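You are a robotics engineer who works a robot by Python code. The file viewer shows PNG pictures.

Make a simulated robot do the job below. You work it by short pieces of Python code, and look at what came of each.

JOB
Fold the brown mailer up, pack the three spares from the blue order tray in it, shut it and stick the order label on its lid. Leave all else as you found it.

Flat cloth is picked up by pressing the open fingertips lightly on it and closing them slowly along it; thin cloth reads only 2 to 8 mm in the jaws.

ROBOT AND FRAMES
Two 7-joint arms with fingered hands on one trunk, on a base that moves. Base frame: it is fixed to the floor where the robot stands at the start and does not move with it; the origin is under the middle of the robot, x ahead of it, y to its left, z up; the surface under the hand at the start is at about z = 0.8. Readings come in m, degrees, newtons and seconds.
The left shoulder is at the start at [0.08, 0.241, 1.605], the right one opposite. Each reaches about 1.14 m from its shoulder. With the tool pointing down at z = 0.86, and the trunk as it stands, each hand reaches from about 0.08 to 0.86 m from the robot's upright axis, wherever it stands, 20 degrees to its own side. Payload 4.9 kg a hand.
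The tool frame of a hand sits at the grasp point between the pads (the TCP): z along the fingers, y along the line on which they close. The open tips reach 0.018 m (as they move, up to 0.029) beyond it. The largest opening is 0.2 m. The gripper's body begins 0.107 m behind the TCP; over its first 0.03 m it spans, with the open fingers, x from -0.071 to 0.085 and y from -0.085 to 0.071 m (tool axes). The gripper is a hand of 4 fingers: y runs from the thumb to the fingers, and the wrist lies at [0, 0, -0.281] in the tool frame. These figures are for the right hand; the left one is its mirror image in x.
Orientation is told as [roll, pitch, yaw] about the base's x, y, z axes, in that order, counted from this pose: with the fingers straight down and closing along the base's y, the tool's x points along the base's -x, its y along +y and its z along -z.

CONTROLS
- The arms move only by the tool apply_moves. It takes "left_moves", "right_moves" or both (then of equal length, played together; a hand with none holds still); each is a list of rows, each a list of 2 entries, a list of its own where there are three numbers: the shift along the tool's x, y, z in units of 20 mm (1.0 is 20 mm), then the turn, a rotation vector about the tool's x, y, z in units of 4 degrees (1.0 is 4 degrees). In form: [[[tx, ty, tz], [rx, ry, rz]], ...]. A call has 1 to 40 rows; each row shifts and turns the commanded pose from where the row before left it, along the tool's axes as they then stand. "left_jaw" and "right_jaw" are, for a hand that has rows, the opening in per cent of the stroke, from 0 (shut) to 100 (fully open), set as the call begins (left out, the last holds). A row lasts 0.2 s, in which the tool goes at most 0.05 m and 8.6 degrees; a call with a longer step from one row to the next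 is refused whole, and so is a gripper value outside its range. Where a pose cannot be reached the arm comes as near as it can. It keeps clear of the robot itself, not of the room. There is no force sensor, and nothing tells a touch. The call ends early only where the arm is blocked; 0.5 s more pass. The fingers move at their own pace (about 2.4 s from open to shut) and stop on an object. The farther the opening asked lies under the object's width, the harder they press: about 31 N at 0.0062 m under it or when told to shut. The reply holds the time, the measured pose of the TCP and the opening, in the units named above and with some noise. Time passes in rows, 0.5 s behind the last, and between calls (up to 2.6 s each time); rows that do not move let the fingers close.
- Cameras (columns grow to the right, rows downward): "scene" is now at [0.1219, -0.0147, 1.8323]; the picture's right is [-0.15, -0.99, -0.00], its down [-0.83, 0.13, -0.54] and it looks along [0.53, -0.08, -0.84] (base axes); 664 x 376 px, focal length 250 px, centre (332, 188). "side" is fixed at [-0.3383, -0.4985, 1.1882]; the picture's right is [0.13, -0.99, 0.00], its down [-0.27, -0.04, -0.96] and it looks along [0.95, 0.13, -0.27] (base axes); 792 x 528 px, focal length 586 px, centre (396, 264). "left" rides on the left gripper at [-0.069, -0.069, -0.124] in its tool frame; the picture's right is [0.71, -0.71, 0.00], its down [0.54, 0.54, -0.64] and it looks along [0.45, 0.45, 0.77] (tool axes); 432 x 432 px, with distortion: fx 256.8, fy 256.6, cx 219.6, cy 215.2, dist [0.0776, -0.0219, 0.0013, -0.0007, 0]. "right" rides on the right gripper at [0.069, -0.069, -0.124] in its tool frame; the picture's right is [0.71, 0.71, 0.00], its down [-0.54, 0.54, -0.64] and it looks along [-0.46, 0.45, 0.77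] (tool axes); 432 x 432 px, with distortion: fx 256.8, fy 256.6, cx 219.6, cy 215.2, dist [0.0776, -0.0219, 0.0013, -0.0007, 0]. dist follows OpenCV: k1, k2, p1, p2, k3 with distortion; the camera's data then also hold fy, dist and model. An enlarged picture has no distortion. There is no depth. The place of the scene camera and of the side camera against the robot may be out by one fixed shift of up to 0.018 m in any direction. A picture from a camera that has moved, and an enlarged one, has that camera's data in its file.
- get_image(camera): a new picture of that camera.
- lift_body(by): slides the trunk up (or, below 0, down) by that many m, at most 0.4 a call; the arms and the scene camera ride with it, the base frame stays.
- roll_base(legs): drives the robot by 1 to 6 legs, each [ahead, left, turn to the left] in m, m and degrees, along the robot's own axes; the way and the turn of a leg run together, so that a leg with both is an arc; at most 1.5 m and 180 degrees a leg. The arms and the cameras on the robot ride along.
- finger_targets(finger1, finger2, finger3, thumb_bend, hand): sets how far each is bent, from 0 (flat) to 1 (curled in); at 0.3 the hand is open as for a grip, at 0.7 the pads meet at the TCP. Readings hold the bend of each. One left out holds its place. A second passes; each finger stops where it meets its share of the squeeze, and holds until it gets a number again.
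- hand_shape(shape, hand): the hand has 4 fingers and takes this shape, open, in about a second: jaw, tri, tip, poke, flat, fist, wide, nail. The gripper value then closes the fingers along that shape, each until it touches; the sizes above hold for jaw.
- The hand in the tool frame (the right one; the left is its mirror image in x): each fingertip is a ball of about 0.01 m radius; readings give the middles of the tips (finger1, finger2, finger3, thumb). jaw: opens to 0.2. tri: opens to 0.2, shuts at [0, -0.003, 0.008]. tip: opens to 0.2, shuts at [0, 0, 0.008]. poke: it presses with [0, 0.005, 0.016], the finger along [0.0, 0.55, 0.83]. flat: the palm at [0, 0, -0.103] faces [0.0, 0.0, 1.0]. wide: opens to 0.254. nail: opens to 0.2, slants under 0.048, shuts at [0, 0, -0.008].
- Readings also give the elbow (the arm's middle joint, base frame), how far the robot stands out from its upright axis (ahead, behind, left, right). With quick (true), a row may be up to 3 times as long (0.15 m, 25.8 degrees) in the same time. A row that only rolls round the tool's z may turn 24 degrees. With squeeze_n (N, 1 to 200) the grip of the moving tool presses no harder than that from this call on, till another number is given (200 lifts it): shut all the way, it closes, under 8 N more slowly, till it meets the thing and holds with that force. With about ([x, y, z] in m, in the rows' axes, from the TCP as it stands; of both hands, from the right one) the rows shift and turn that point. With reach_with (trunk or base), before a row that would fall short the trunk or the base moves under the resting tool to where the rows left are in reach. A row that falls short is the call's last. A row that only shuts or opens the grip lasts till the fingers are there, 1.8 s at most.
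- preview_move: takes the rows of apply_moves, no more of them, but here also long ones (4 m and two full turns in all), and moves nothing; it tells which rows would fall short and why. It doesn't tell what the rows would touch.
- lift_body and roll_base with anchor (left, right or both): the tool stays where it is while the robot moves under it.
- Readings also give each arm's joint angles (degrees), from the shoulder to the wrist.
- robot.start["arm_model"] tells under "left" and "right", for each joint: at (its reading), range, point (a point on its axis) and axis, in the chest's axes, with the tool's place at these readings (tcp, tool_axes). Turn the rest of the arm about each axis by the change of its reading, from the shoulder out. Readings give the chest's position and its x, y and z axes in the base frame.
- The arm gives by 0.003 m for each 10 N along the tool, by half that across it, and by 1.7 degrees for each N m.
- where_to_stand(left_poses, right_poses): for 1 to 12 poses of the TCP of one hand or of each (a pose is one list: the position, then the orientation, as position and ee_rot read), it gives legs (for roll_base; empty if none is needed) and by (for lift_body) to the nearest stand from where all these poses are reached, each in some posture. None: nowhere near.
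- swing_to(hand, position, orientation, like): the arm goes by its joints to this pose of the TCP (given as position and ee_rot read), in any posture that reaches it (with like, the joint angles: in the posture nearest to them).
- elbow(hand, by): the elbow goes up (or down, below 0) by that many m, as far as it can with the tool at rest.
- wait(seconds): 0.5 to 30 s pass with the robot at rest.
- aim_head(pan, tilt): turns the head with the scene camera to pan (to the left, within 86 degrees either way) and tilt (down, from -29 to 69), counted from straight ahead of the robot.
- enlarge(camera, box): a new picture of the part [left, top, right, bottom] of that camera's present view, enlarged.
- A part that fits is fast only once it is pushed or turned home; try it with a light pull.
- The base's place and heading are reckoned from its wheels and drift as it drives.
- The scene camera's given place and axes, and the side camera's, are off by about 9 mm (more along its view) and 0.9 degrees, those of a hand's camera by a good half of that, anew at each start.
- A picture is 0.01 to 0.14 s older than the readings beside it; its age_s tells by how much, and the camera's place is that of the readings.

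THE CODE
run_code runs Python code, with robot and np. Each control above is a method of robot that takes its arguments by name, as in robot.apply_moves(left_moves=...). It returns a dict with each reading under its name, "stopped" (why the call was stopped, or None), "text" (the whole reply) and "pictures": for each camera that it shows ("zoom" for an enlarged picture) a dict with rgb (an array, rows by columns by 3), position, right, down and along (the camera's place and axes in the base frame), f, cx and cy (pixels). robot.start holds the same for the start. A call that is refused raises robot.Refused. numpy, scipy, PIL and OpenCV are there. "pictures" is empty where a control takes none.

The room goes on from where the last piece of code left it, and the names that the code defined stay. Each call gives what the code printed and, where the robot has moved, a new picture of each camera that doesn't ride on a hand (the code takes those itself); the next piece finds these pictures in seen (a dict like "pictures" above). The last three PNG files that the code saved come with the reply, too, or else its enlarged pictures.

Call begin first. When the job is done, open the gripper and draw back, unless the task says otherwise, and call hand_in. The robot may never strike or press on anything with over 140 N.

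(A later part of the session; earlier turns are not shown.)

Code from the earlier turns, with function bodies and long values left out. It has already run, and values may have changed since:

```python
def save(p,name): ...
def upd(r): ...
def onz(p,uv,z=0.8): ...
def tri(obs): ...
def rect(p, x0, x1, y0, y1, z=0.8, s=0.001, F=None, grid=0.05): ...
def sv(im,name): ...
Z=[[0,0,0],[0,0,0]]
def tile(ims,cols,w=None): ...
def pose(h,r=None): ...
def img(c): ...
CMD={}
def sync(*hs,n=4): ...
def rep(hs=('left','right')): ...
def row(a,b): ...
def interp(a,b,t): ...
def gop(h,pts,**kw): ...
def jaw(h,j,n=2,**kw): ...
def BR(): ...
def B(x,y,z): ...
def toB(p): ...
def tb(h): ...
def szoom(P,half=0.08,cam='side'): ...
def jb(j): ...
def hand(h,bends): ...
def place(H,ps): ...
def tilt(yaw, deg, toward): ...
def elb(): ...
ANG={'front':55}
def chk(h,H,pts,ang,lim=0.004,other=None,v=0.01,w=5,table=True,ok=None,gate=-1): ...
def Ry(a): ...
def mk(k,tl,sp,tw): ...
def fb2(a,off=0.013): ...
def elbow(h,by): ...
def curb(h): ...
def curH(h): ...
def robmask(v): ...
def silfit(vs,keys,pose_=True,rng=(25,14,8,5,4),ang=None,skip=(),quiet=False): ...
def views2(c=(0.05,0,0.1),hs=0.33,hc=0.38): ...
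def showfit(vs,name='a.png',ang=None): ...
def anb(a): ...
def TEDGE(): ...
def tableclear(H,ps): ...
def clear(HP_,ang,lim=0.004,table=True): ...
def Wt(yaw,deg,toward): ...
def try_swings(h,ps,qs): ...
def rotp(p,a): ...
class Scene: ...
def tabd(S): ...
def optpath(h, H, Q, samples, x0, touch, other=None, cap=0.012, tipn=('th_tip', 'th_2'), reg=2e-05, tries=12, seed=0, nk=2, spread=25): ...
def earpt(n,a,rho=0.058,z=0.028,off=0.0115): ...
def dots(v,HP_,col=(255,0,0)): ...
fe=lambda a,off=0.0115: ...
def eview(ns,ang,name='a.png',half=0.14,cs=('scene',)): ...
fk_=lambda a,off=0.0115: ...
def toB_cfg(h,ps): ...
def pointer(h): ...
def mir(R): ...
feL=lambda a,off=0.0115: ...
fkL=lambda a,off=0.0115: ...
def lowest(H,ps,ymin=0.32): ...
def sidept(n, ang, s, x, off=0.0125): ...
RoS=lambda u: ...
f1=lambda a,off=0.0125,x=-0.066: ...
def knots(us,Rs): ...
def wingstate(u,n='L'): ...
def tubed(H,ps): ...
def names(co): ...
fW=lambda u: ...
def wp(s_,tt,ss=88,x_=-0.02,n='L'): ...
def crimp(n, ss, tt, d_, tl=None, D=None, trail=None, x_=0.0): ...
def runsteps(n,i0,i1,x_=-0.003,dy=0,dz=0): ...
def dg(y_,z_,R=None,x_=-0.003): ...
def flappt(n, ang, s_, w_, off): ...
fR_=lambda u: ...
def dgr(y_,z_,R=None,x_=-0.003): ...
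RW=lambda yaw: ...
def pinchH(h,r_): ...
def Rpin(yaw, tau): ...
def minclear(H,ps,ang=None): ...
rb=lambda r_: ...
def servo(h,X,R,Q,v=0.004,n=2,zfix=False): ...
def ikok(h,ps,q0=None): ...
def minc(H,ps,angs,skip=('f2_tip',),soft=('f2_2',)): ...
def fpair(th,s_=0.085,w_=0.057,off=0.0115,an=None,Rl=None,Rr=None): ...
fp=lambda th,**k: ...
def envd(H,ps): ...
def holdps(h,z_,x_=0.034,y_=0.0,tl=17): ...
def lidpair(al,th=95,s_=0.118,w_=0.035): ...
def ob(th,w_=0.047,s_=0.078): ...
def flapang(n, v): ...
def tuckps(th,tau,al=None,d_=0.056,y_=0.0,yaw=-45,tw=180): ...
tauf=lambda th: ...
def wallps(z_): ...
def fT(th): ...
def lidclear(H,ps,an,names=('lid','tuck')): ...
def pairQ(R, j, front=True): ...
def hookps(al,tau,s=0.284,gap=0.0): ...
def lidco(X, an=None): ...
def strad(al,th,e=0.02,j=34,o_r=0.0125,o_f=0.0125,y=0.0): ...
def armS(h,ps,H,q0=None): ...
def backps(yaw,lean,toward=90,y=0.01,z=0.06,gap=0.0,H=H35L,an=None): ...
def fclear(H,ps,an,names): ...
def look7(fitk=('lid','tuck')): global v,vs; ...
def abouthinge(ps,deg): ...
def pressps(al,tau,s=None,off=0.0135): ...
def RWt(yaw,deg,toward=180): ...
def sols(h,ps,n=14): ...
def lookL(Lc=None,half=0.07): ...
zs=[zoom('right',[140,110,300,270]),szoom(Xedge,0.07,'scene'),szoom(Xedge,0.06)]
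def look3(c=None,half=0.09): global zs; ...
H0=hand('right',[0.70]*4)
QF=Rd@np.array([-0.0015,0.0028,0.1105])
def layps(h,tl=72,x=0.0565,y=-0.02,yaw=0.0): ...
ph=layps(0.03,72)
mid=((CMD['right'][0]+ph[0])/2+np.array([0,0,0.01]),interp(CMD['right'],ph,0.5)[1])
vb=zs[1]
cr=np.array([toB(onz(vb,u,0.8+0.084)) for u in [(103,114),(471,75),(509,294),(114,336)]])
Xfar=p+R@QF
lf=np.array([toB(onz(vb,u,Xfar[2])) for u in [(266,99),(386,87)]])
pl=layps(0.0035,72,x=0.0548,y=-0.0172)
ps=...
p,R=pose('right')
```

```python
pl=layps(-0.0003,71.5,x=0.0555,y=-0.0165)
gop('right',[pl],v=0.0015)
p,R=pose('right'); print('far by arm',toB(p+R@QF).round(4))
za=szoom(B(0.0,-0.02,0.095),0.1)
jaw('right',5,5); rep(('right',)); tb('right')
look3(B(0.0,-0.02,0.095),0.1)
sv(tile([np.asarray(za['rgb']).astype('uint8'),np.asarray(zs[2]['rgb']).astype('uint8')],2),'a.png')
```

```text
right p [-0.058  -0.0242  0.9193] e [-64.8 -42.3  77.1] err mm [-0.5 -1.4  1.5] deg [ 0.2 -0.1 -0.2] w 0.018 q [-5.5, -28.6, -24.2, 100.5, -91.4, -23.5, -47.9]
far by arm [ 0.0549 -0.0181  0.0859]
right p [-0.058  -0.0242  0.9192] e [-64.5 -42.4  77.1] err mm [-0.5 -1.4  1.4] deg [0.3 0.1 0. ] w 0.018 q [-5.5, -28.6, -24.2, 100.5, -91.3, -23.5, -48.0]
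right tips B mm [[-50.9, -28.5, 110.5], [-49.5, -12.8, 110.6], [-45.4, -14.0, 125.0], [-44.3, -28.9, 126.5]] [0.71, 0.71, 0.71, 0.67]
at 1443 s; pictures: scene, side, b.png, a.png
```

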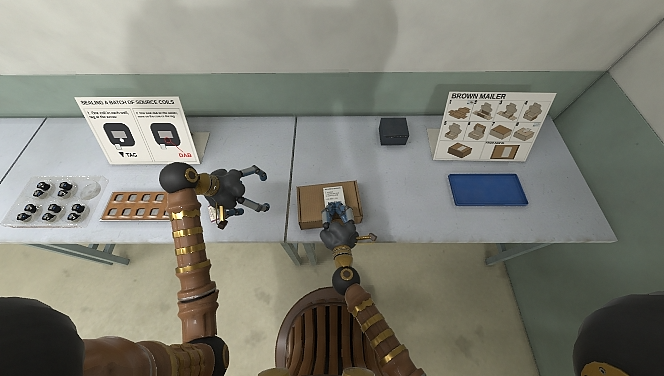

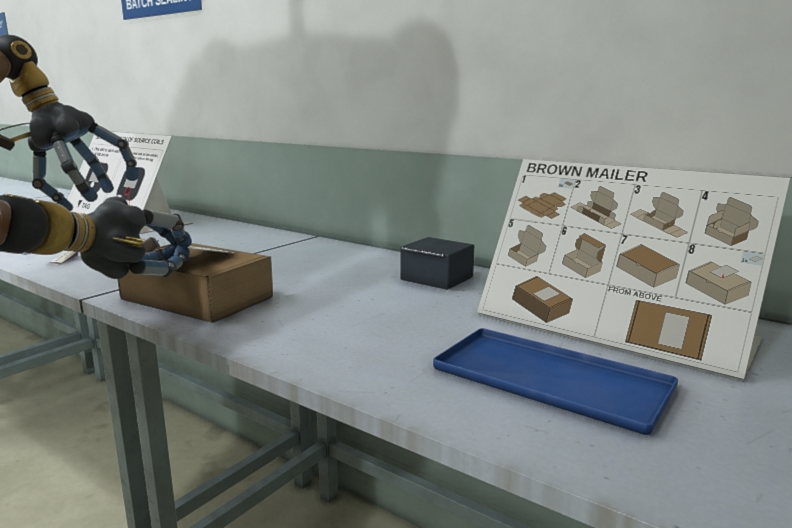

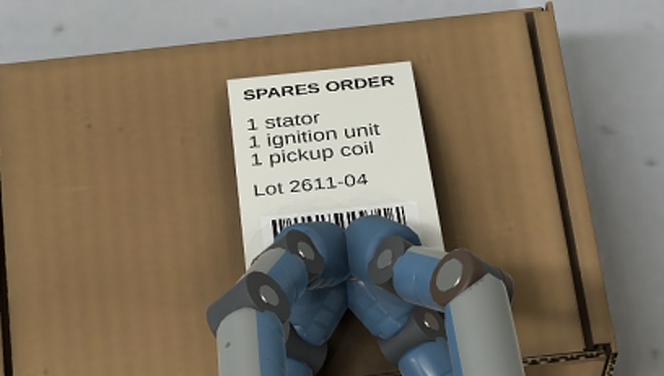

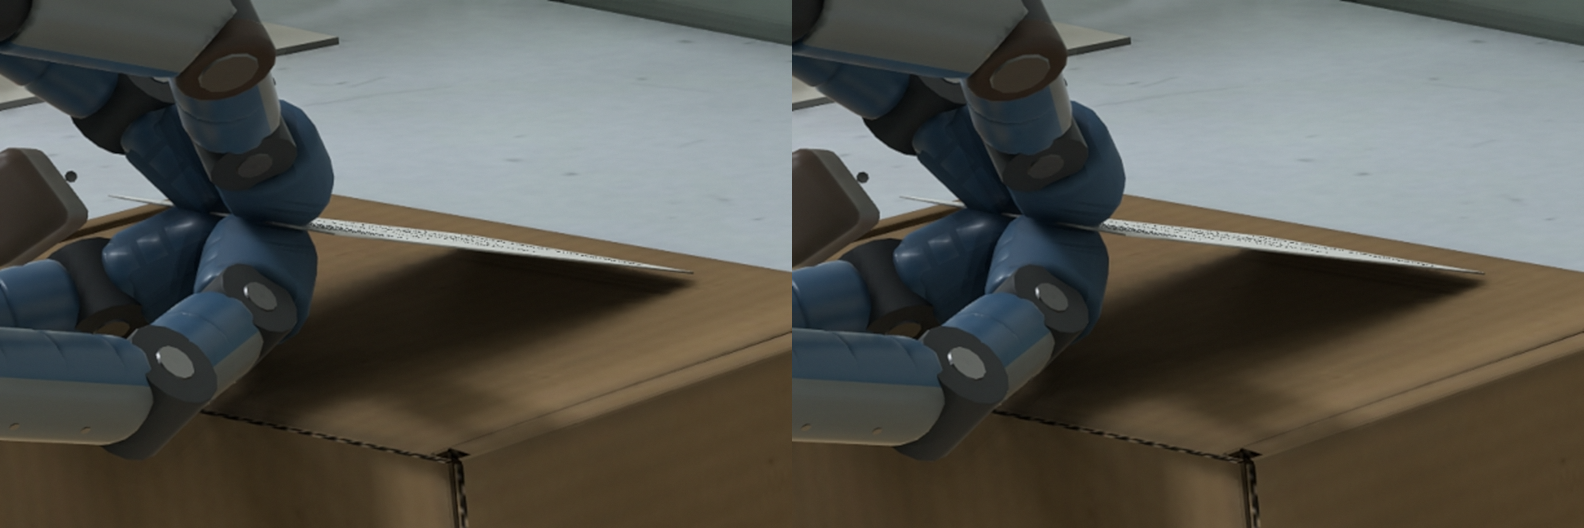

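```python
pl=layps(-0.0018,71,x=0.0555,y=-0.0165)
gop('right',[pl],v=0.001)
za=szoom(B(0.0,-0.02,0.095),0.1)
jaw('right',11,5); rep(('right',)); tb('right')
look3(B(0.0,-0.02,0.095),0.1)
sv(tile([np.asarray(za['rgb']).astype('uint8'),np.asarray(zs[2]['rgb']).astype('uint8')],2),'a.png')
```

```text
right p [-0.0571 -0.0244  0.9186] e [-64.1 -41.6  76.7] err mm [ 0.1 -1.6  1.3] deg [-0.4  0.  -0.1] w 0.0178 q [-4.8, -28.5, -24.6, 100.6, -89.5, -23.5, -50.5]
right p [-0.057  -0.0246  0.9186] e [-64.1 -41.6  76.7] err mm [ 0.2 -1.8  1.3] deg [-0.4  0.  -0.1] w 0.0226 q [-4.7, -28.5, -24.6, 100.7, -89.4, -23.4, -50.5]
right tips B mm [[-47.2, -35.3, 103.0], [-46.1, -7.3, 103.2], [-38.4, -6.4, 129.0], [-36.4, -35.2, 129.7]] [0.66, 0.66, 0.66, 0.65]
at 1446 s; pictures: scene, side, b.png, a.png
```

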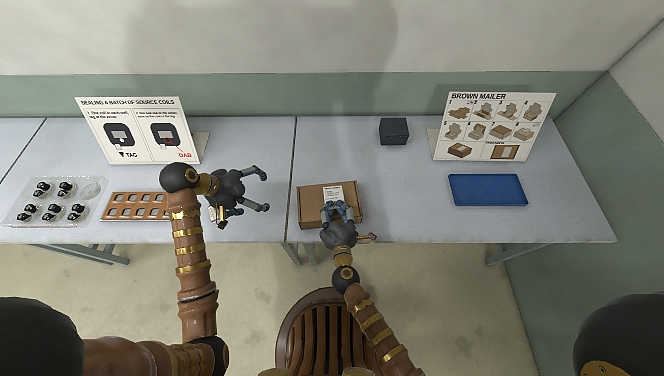

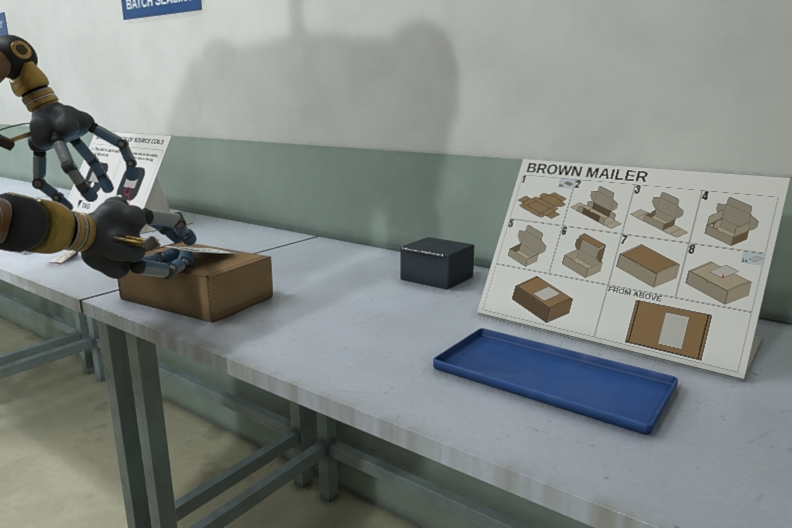

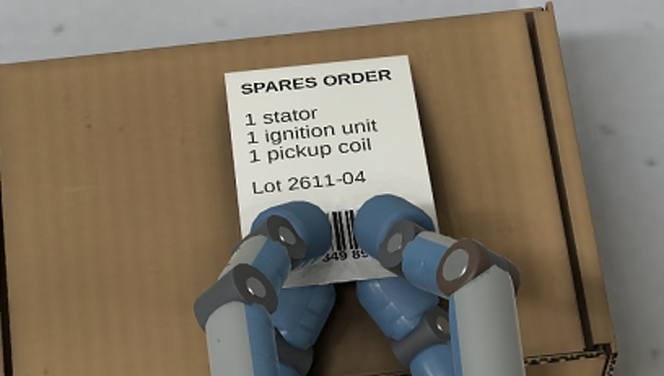

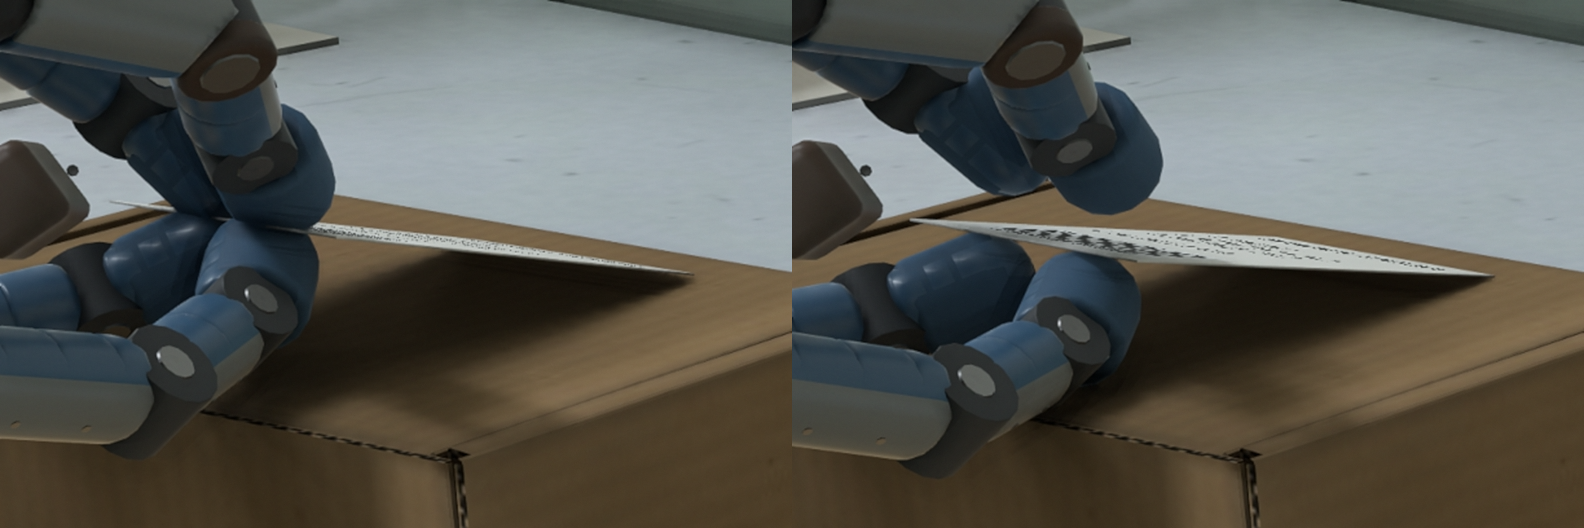

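```python
def labelfar(show=True):
    v=szoom(B(0.0,-0.02,0.095),0.1,'scene')
    im=rect(v,-0.09,0.09,-0.13,0.13,z=0.085,s=0.0004,F=(B(0,0,0),BR()),grid=0)
    g=im.astype(float).mean(2); m=(im[...,2]>150)&(g>170)
    xs=np.arange(0.09,-0.09,-0.0004); ys=np.arange(0.13,-0.13,-0.0004)
    rows=np.where(m[:,300:470].sum(1)>100)[0]; r0=rows[0]; cols=np.where(m[r0+5:r0+12].mean(0)>0.5)[0]
    print('far x %.4f  y %.4f..%.4f mid %.4f'%(xs[r0],ys[cols[0]],ys[cols[-1]],(ys[cols[0]]+ys[cols[-1]])/2))
    if show: sv(im,'b.png')
    return im
labelfar(False)
p,R=CMD['right']
gop('right',[(p+BR()@np.array([-0.005,0,0.0003]),R)],v=0.0015)
labelfar(); save(szoom(B(0.0,-0.02,0.095),0.1),'a.png')
```

```text
far x 0.0600  y 0.0176..-0.0572 mid -0.0198
right p [-0.0632 -0.0256  0.9167] e [-64.  -41.6  76.7] err mm [-1.  -2.5 -0.9] deg [-0.3  0.1 -0. ] w 0.0226 q [-5.2, -29.3, -24.3, 101.0, -90.3, -23.5, -49.6]
far x 0.0596  y 0.0176..-0.0572 mid -0.0198
at 1447 s; pictures: scene, side, b.png, a.png
```

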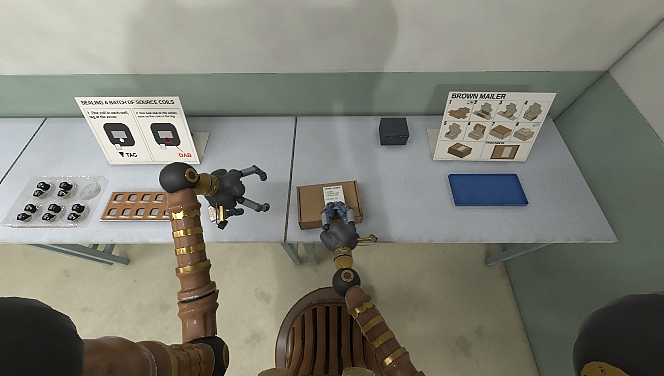

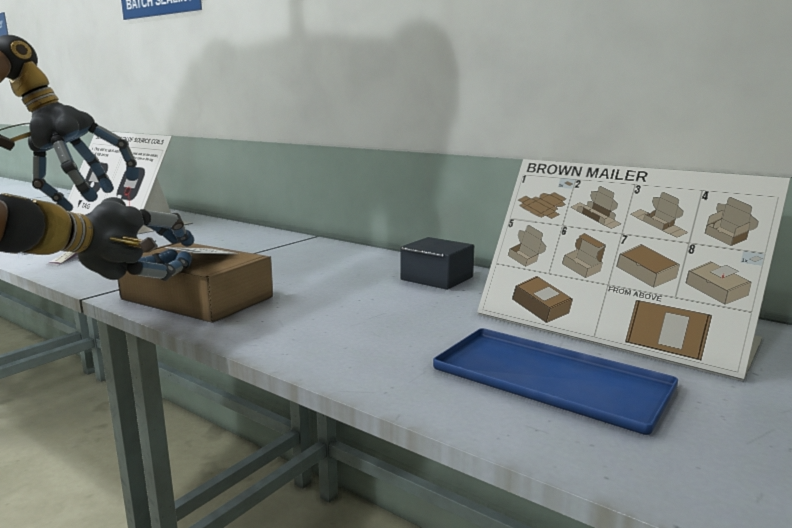

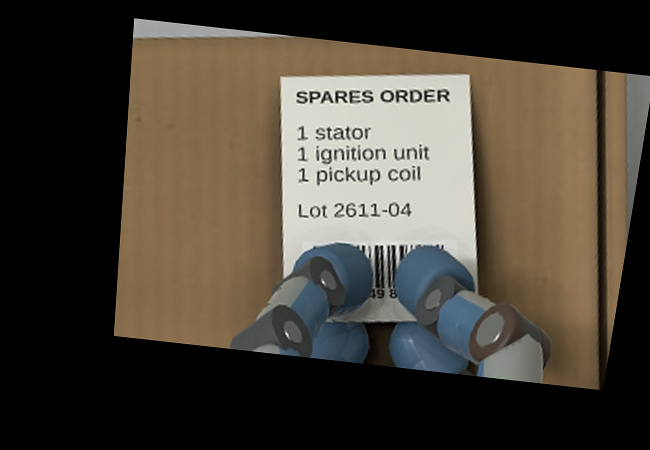

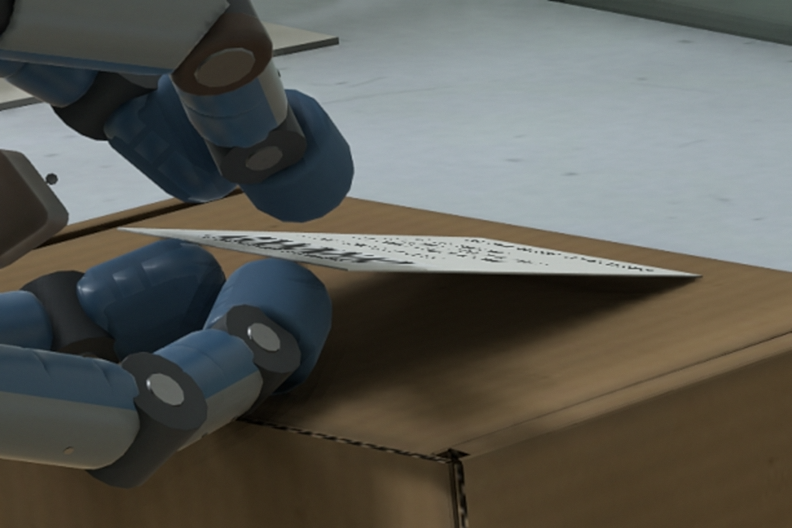

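```python
p,R=CMD['right']
gop('right',[(p+BR()@np.array([-0.008,0,0.001]),R),(p+BR()@np.array([-0.022,0,0.001]),R)],v=0.0012)
labelfar(); save(szoom(B(0.0,-0.02,0.095),0.1),'a.png'); elb()
```

```text
right p [-0.0838 -0.0263  0.9171] e [-64.1 -41.6  76.7] err mm [ 0.3 -1.4 -1.5] deg [-0.4  0.  -0.1] w 0.0226 q [-6.9, -31.2, -23.8, 101.8, -93.4, -24.5, -46.5]
far x 0.0640  y 0.0180..-0.0572 mid -0.0196
left elbow W [-0.5    0.279  1.123]
right elbow W [-0.677 -0.249  1.168]
at 1451 s; pictures: scene, side, b.png, a.png
```

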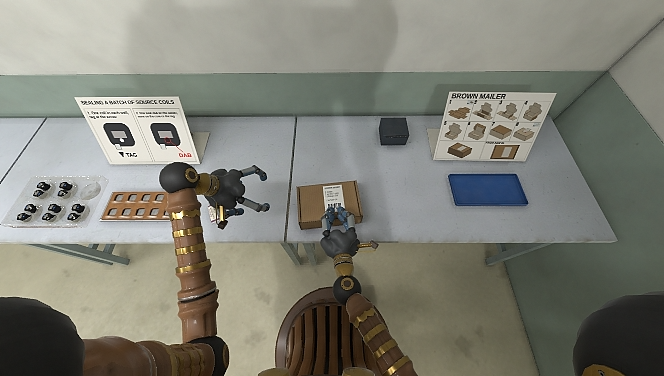

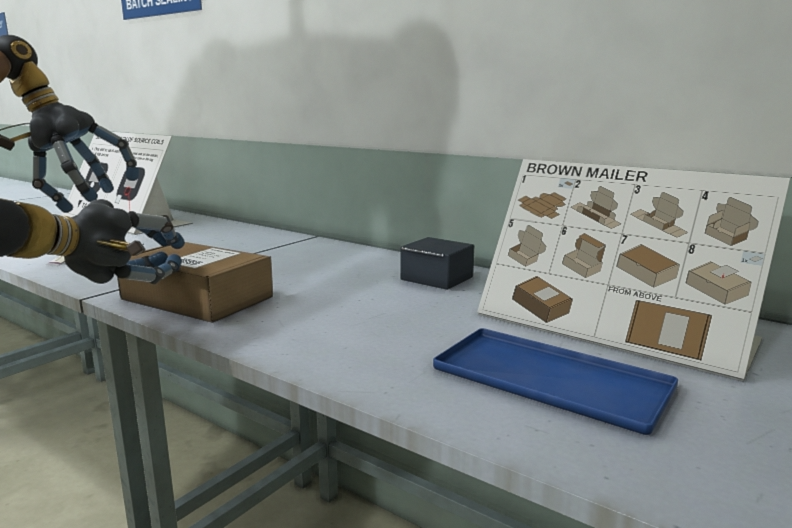

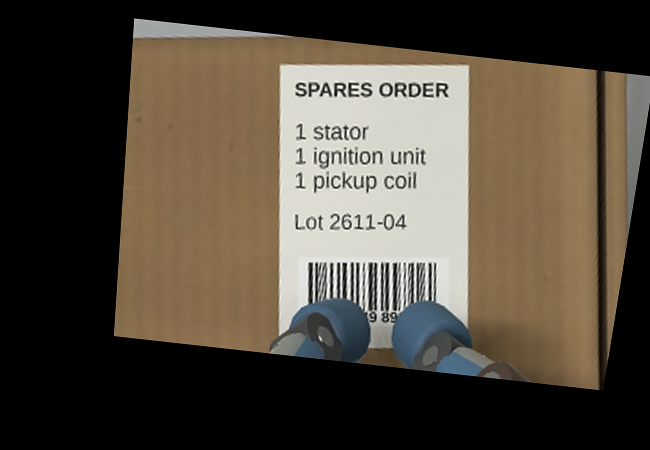

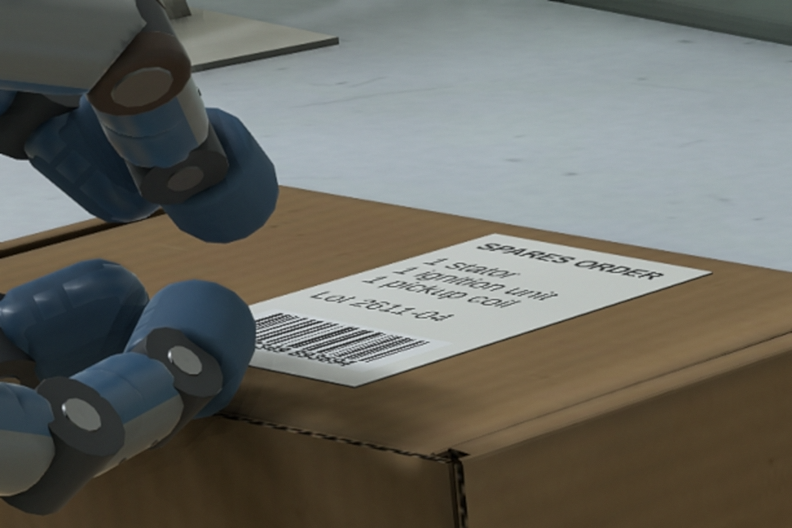

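```python
p,R=CMD['right']
H11=hand('right',[jb(11)]*4); H25=hand('right',[jb(25)]*4)
pts=[(p+BR()@np.array([0.0,0,0.02]),R),(B(-0.03,-0.04,0.17),tilt(45,62,180)),(B(0.0,-0.04,0.17),tilt(45,35,180))]
chk('right',H11,pts,ANG,lim=0.01,other=curH('left'))
gop('right',pts[:1],v=0.005); gop('right',pts[1:],v=0.012,w=4); elb()
r=upd(robot.lift_body(by=0.11,anchor='both')); print(r['stopped'],r['chest position']); sync('left','right',n=1)
gop('right',[(B(0.007,-0.02,0.15),tilt(45,0,180))],v=0.012,w=4,jaw=25); elb()
im=labelfar()
```

```text
chk {} (182, 'f3_1', 'f1_2')
right p [-0.0846 -0.0277  0.9382] e [-64.  -41.6  76.7] err mm [-0.5 -2.7 -0.4] deg [-0.3  0.1 -0. ] w 0.0226 q [-7.5, -32.1, -23.8, 105.3, -88.2, -24.9, -52.5]
right p [-0.0078 -0.0396  0.9677] e [-26.5 -23.7  55.6] err mm [-1.6 -0.4 -2.3] deg [-0.3  0.   0.1] w 0.023 q [-14.8, -11.5, -15.4, 117.6, -16.9, -74.1, -112.1]
left elbow W [-0.501  0.278  1.123]
right elbow W [-0.53  -0.248  1.121]
None [0.2055, 0.2595, 1.679]
right p [-0.0001 -0.0194  0.9498] e [ 0.2  0.  49.7] err mm [ 0.8 -0.7 -0.2] deg [ 0.1  0.2 -0.1] w 0.051 q [-13.4, 9.1, -15.2, 85.4, 2.6, -94.0, -112.1]
left elbow W [-0.526  0.285  1.239]
right elbow W [-0.37  -0.211  1.244]
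far x 0.0236  y 0.0124..-0.0568 mid -0.0222
at 1460 s; pictures: scene, side, b.png
```

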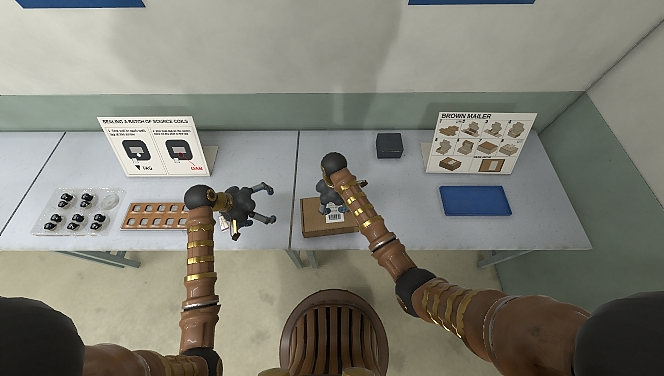

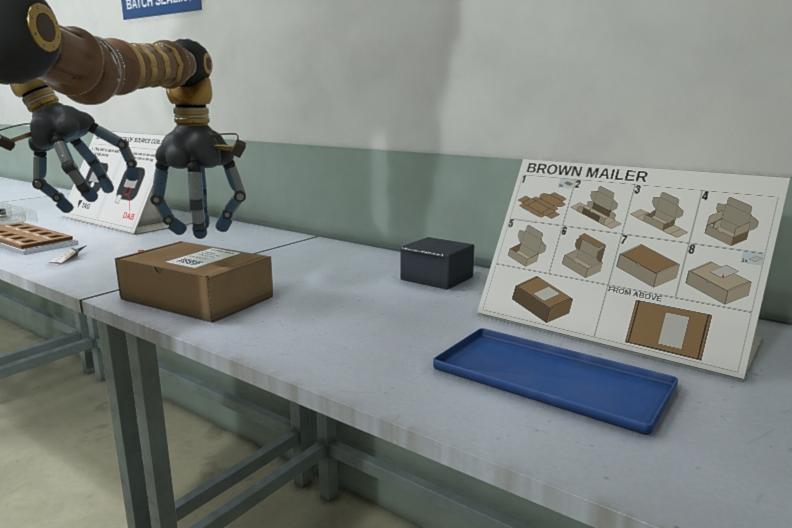

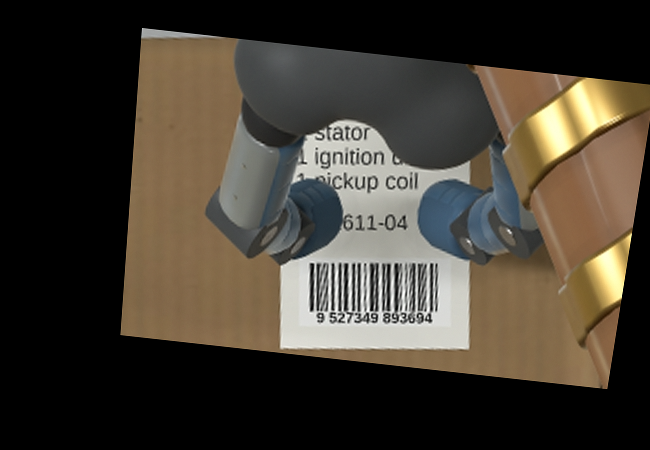

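```python
Rv=tilt(45,0,180)
def zerr(n=3):
    es=[]
    for i in range(n):
        upd(robot.apply_moves(right_moves=[Z])); es.append(pose('right')[0][2]-CMD['right'][0][2])
    return np.mean(es)
def pressat(x,y,z0=0.110,zmin=0.094,step=0.0015,stop=0.0028,hold=1.5,pic=None):
    gop('right',[(B(x,y,z0+0.008),Rv)],v=0.01,quiet=True); gop('right',[(B(x,y,z0),Rv)],v=0.004,quiet=True)
    e0=zerr(); z=z0; log=[]
    while z>zmin:
        z-=step; gop('right',[(B(x,y,z),Rv)],v=0.002,quiet=True); e=zerr(2)-e0; log.append((round(z*1000,1),round(e*1000,1),curb('right')[0],curb('right')[2]))
        if e>stop: break
    print('e0 %.1f'%(e0*1000),log)
    robot.wait(seconds=hold)
    out=szoom(B(-0.02,-0.04,0.08),0.13) if pic else None
    gop('right',[(B(x,y,z0),Rv)],v=0.003,quiet=True); gop('right',[(B(x,y,z0+0.01),Rv)],v=0.01,quiet=True)
    return out
za=pressat(0.007,-0.02,zmin=0.097,pic=True)
zb=szoom(B(-0.02,-0.04,0.08),0.13)
sv(tile([np.asarray(za['rgb']).astype('uint8'),np.asarray(zb['rgb']).astype('uint8')],2),'a.png')
```

```text
e0 0.1 [(108.5, np.float64(0.4), 0.61, 0.61), (107.0, np.float64(1.9), 0.61, 0.61), (105.5, np.float64(0.5), 0.61, 0.61), (104.0, np.float64(0.0), 0.61, 0.61), (102.5, np.float64(2.4), 0.61, 0.61), (101.0, np.float64(2.6), 0.6, 0.61), (99.5, np.float64(4.0), 0.6, 0.61)]
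at 1474 s; pictures: scene, side, a.png
```

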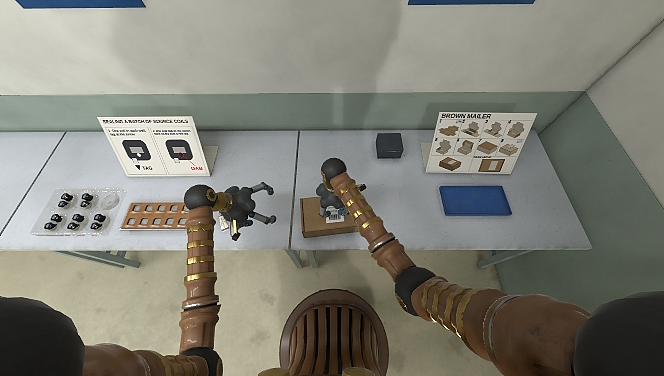

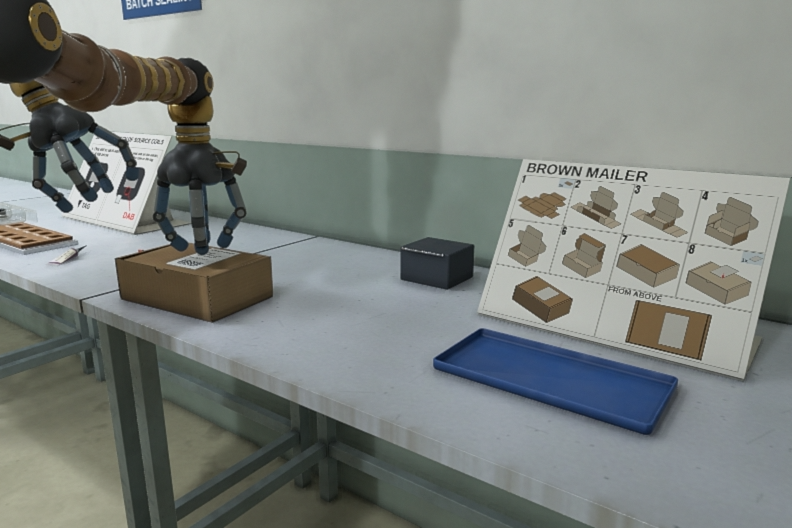

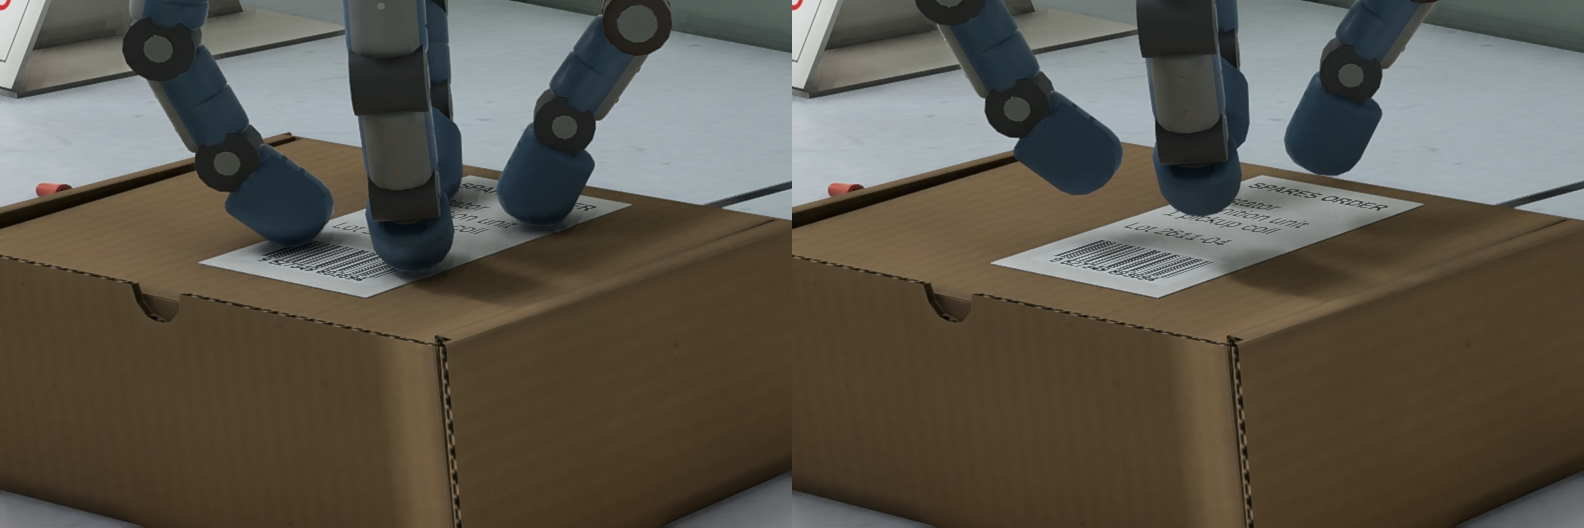

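```python
def press2(x,y,z=0.0995,hold=2.0):
    gop('right',[(B(x,y,0.118),Rv)],v=0.01,quiet=True); gop('right',[(B(x,y,0.108),Rv)],v=0.004,quiet=True)
    e0=zerr(2); gop('right',[(B(x,y,z),Rv)],v=0.0015,quiet=True); e=zerr(2)-e0
    robot.wait(seconds=hold); print((x,y),'give mm %.1f'%(e*1000),curb('right'))
    gop('right',[(B(x,y,0.108),Rv)],v=0.003,quiet=True); gop('right',[(B(x,y,0.118),Rv)],v=0.01,quiet=True)
press2(0.030,-0.02); press2(-0.017,-0.02,z=0.099)
jaw('right',9,5)
for x in (0.007,0.043,-0.029): press2(x,-0.02,z=0.098)
gop('right',[(B(0.0,-0.03,0.17),Rv),(B(-0.03,-0.24,0.22),tilt(0,20,180))],v=0.015,w=6)
robot.wait(seconds=2)
v=szoom(B(0,0,0.08),0.2,'scene'); sv(rect(v,-0.1,0.1,-0.14,0.14,z=0.084,s=0.0004,F=(B(0,0,0),BR())),'b.png'); save(szoom(B(0,0,0.05),0.18),'a.png')
```

```text
(0.03, -0.02) give mm 3.3 [0.61, 0.61, 0.61, 0.61]
(-0.017, -0.02) give mm 2.0 [0.61, 0.61, 0.61, 0.6]
(0.007, -0.02) give mm 1.8 [0.67, 0.67, 0.67, 0.67]
(0.043, -0.02) give mm 3.5 [0.66, 0.67, 0.67, 0.67]
(-0.029, -0.02) give mm 0.9 [0.67, 0.67, 0.67, 0.67]
right p [-0.0189 -0.2435  1.0208] e [  0.3 -19.8   4.4] err mm [ 0.5 -2.4  0.8] deg [ 0.3  0.2 -0.3] w 0.0197 q [2.5, -11.7, -2.0, 114.7, 1.9, -83.3, -95.8]
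at 1529 s; pictures: scene, side, b.png, a.png
```

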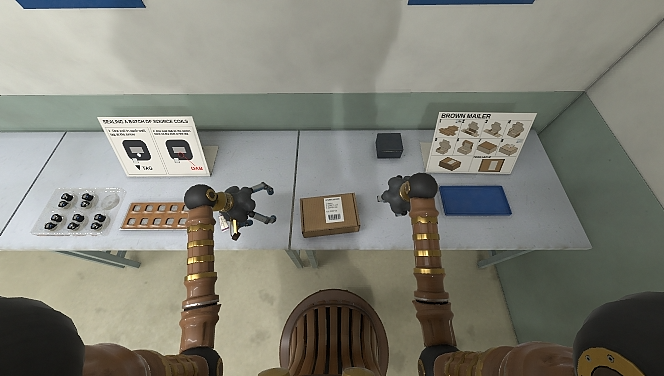

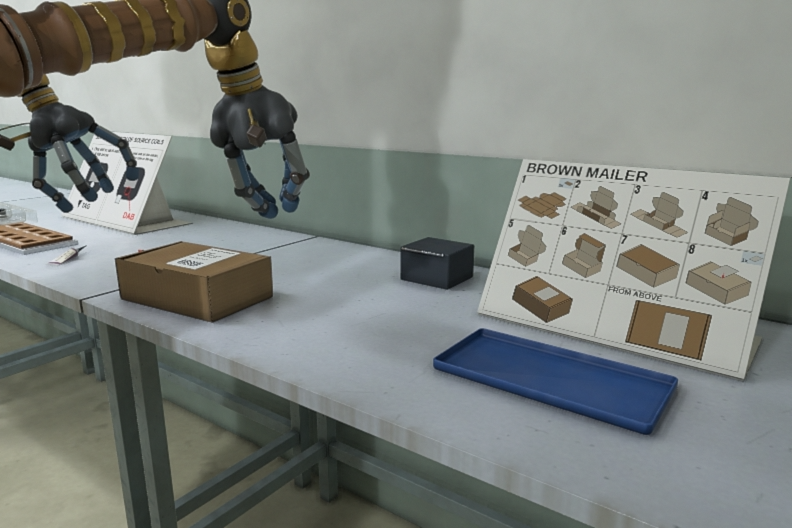

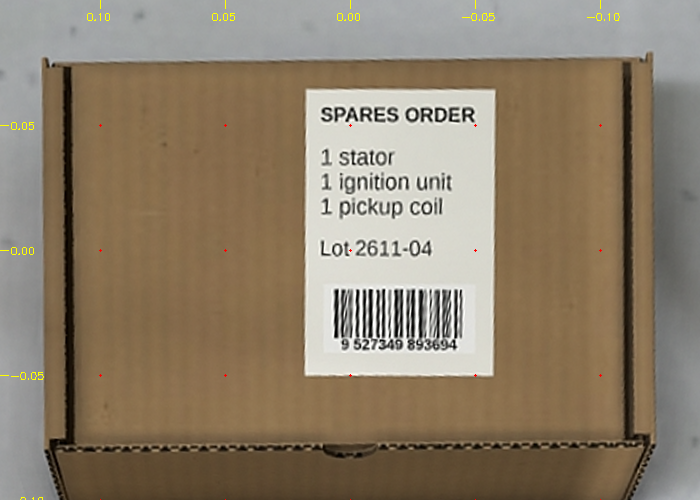

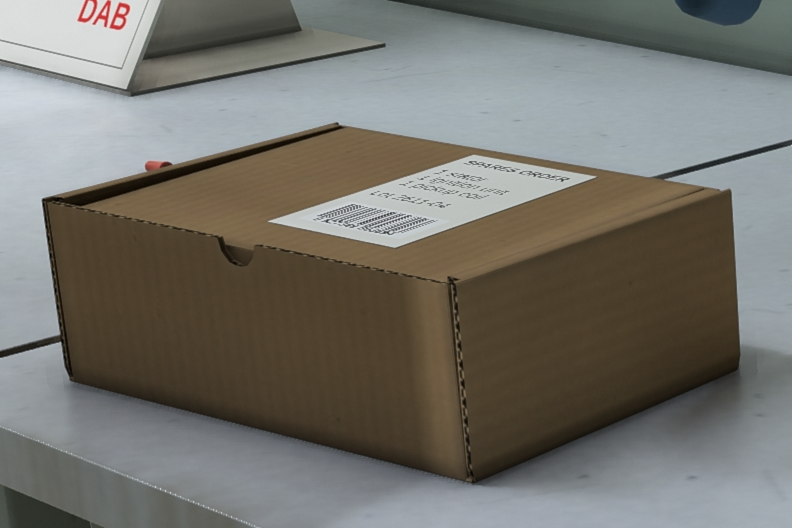

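```python
gop('right',[(B(0.0,-0.03,0.17),Rv)],v=0.015,w=6)
press2(0.007,-0.02,z=0.0955,hold=3); press2(-0.029,-0.02,z=0.0955,hold=2.5)
gop('right',[(B(0.0,-0.03,0.17),Rv),(B(-0.04,-0.27,0.26),tilt(0,25,180))],v=0.015,w=6)
p,R=CMD['left']; gop('left',[(p+np.array([-0.01,0.03,0.07]),R)],v=0.015)
H100=hand('right',[jb(100)]*4); H100L=hand('left',[jb(100)]*4)
print(clear(place(H100,CMD['right']),ANG,0.08),clear(place(H100L,CMD['left']),ANG,0.08),envd(H100,CMD['right']),envd(H100L,CMD['left']))
jaw('right',100,3); jaw('left',100,3)
robot.wait(seconds=15)
v=szoom(B(0,0,0.08),0.2,'scene'); sv(rect(v,-0.1,0.1,-0.14,0.14,z=0.084,s=0.0004,F=(B(0,0,0),BR())),'b.png'); save(szoom(B(0,0,0.05),0.18),'a.png')
s0_=np.asarray(robot.start['pictures']['side']['rgb']).astype('uint8'); s1_=np.asarray(img('side')['rgb']).astype('uint8')
sv(tile([s0_,s1_],2),'c.png')
```

```text
right p [-0.0066 -0.0292  0.9726] e [ 0.   0.2 49.4] err mm [0.4 0.  2.6] deg [-0.2  0.1 -0.4] w 0.0197 q [-12.2, 7.9, -15.2, 90.0, 2.1, -97.5, -112.8]
(0.007, -0.02) give mm 4.6 [0.67, 0.67, 0.67, 0.67]
(-0.029, -0.02) give mm 3.3 [0.67, 0.67, 0.67, 0.67]
right p [-0.0288 -0.2725  1.0607] e [ -0.1 -25.    4.9] err mm [-1.9 -0.7  0.7] deg [-0.1 -0.   0.1] w 0.0185 q [4.4, -15.1, 0.8, 121.8, 4.8, -82.1, -100.5]
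left p [-0.041   0.2997  1.0655] e [  25.1   -2.4 -131.4] err mm [-1.4 -1.9  1.9] deg [ 0.  0. -0.] w 0.1196 q [-19.8, -12.2, 37.9, 117.4, 29.6, -94.1, -50.8]
{} {} {'card': np.float64(0.333), 'sign': np.float64(0.822), 'disp': np.float64(0.293), 'tube': np.float64(0.608), 'cap': np.float64(0.615)} {'card': np.float64(0.771), 'sign': np.float64(0.352), 'disp': np.float64(0.573), 'tube': np.float64(0.183), 'cap': np.float64(0.243)}
at 1582 s; pictures: scene, side, b.png, a.png, c.png
```

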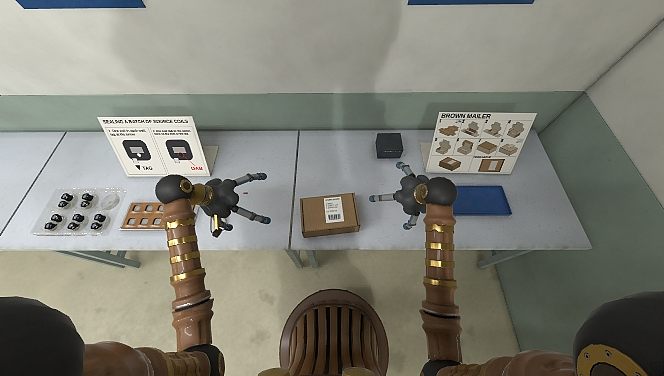

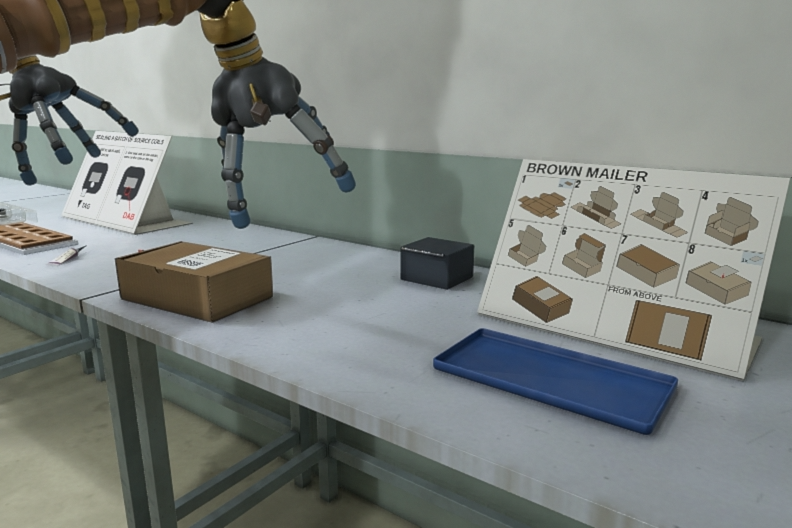

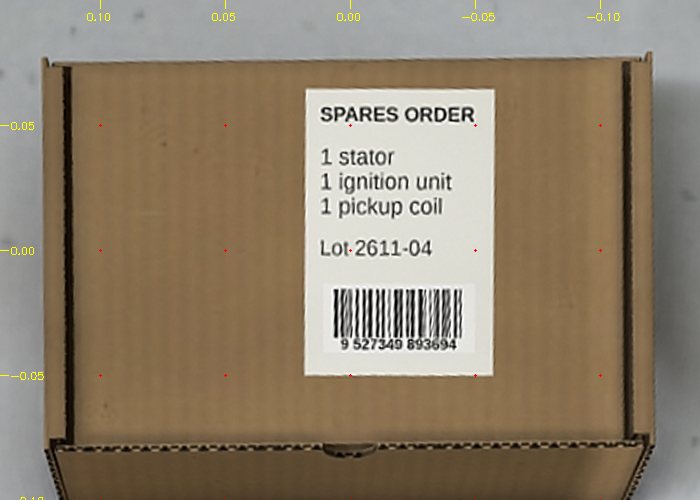

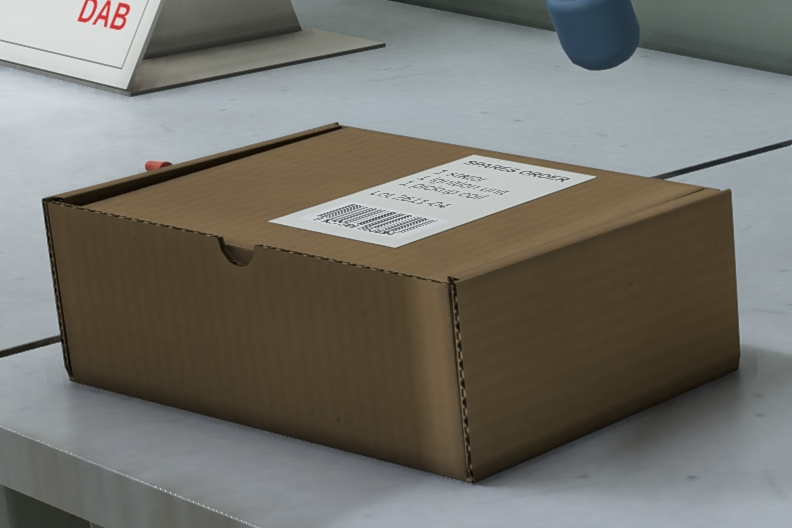

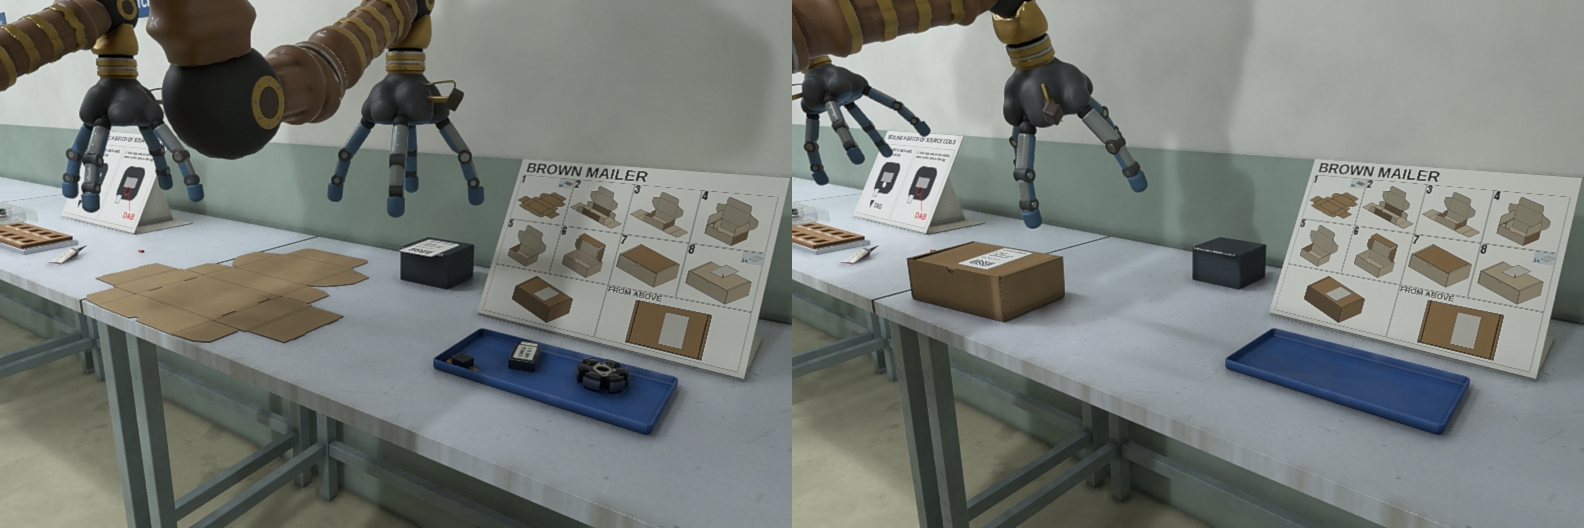

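```python
r=upd(robot.lift_body(by=0.1)); print(r['stopped'],r['chest position']); sync('left','right',n=1); rep(('left','right'))
robot.wait(seconds=2)
save(szoom(B(0,0,0.05),0.18),'a.png')
```

```text
None [0.2057, 0.2594, 1.7768]
left p [-0.0406  0.3009  1.1649] e [  25.2   -2.4 -131.3] err mm [0. 0. 0.] deg [ 0. -0. -0.] w 0.1991 q [-20.0, -12.2, 38.1, 117.7, 29.7, -94.4, -50.7]
right p [-0.0288 -0.2724  1.1607] e [ -0.  -25.1   4.7] err mm [0. 0. 0.] deg [ 0.  0. -0.] w 0.1981 q [4.6, -15.0, 0.6, 122.1, 4.8, -82.4, -100.6]
at 1586 s; pictures: scene, side, a.png
```

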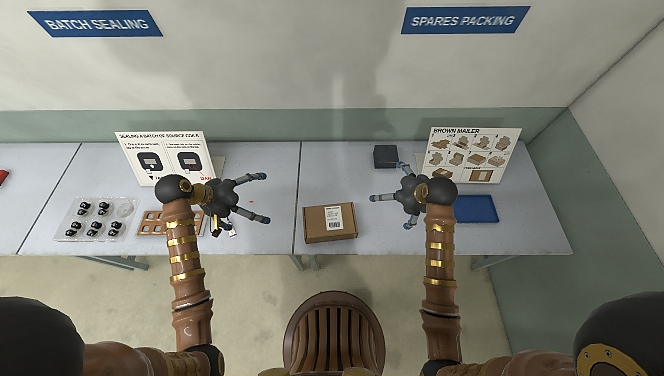

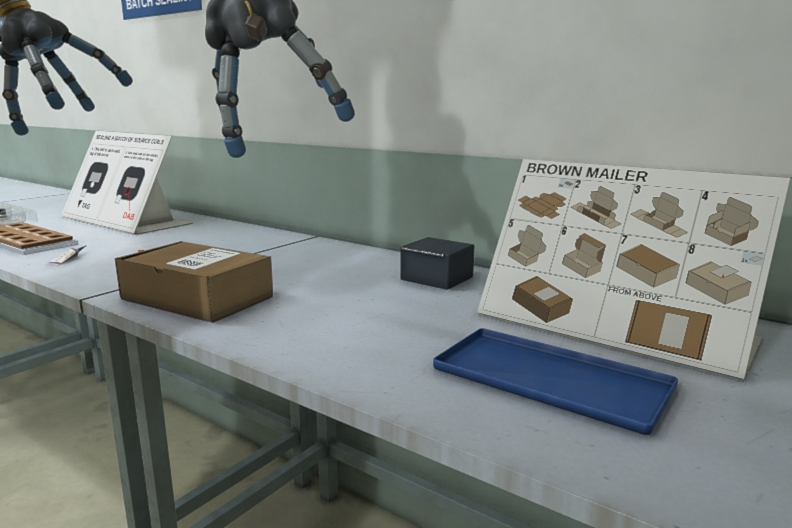

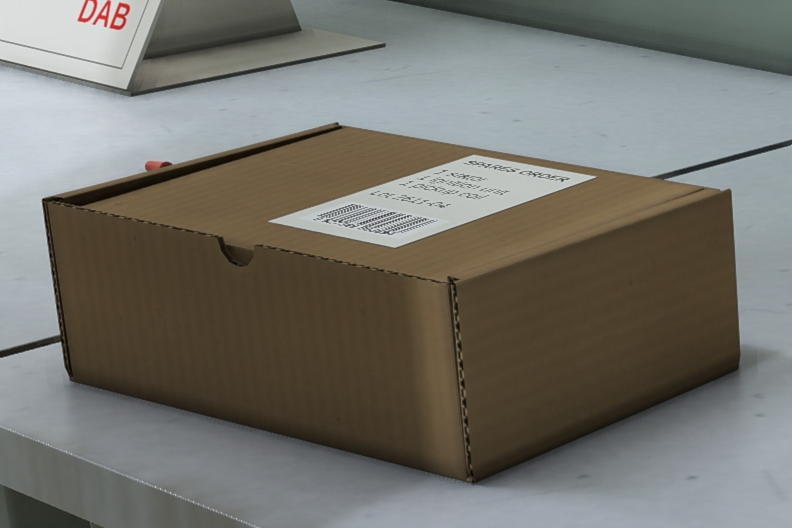

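Request:
hand_in()

```text
Handed in.
```

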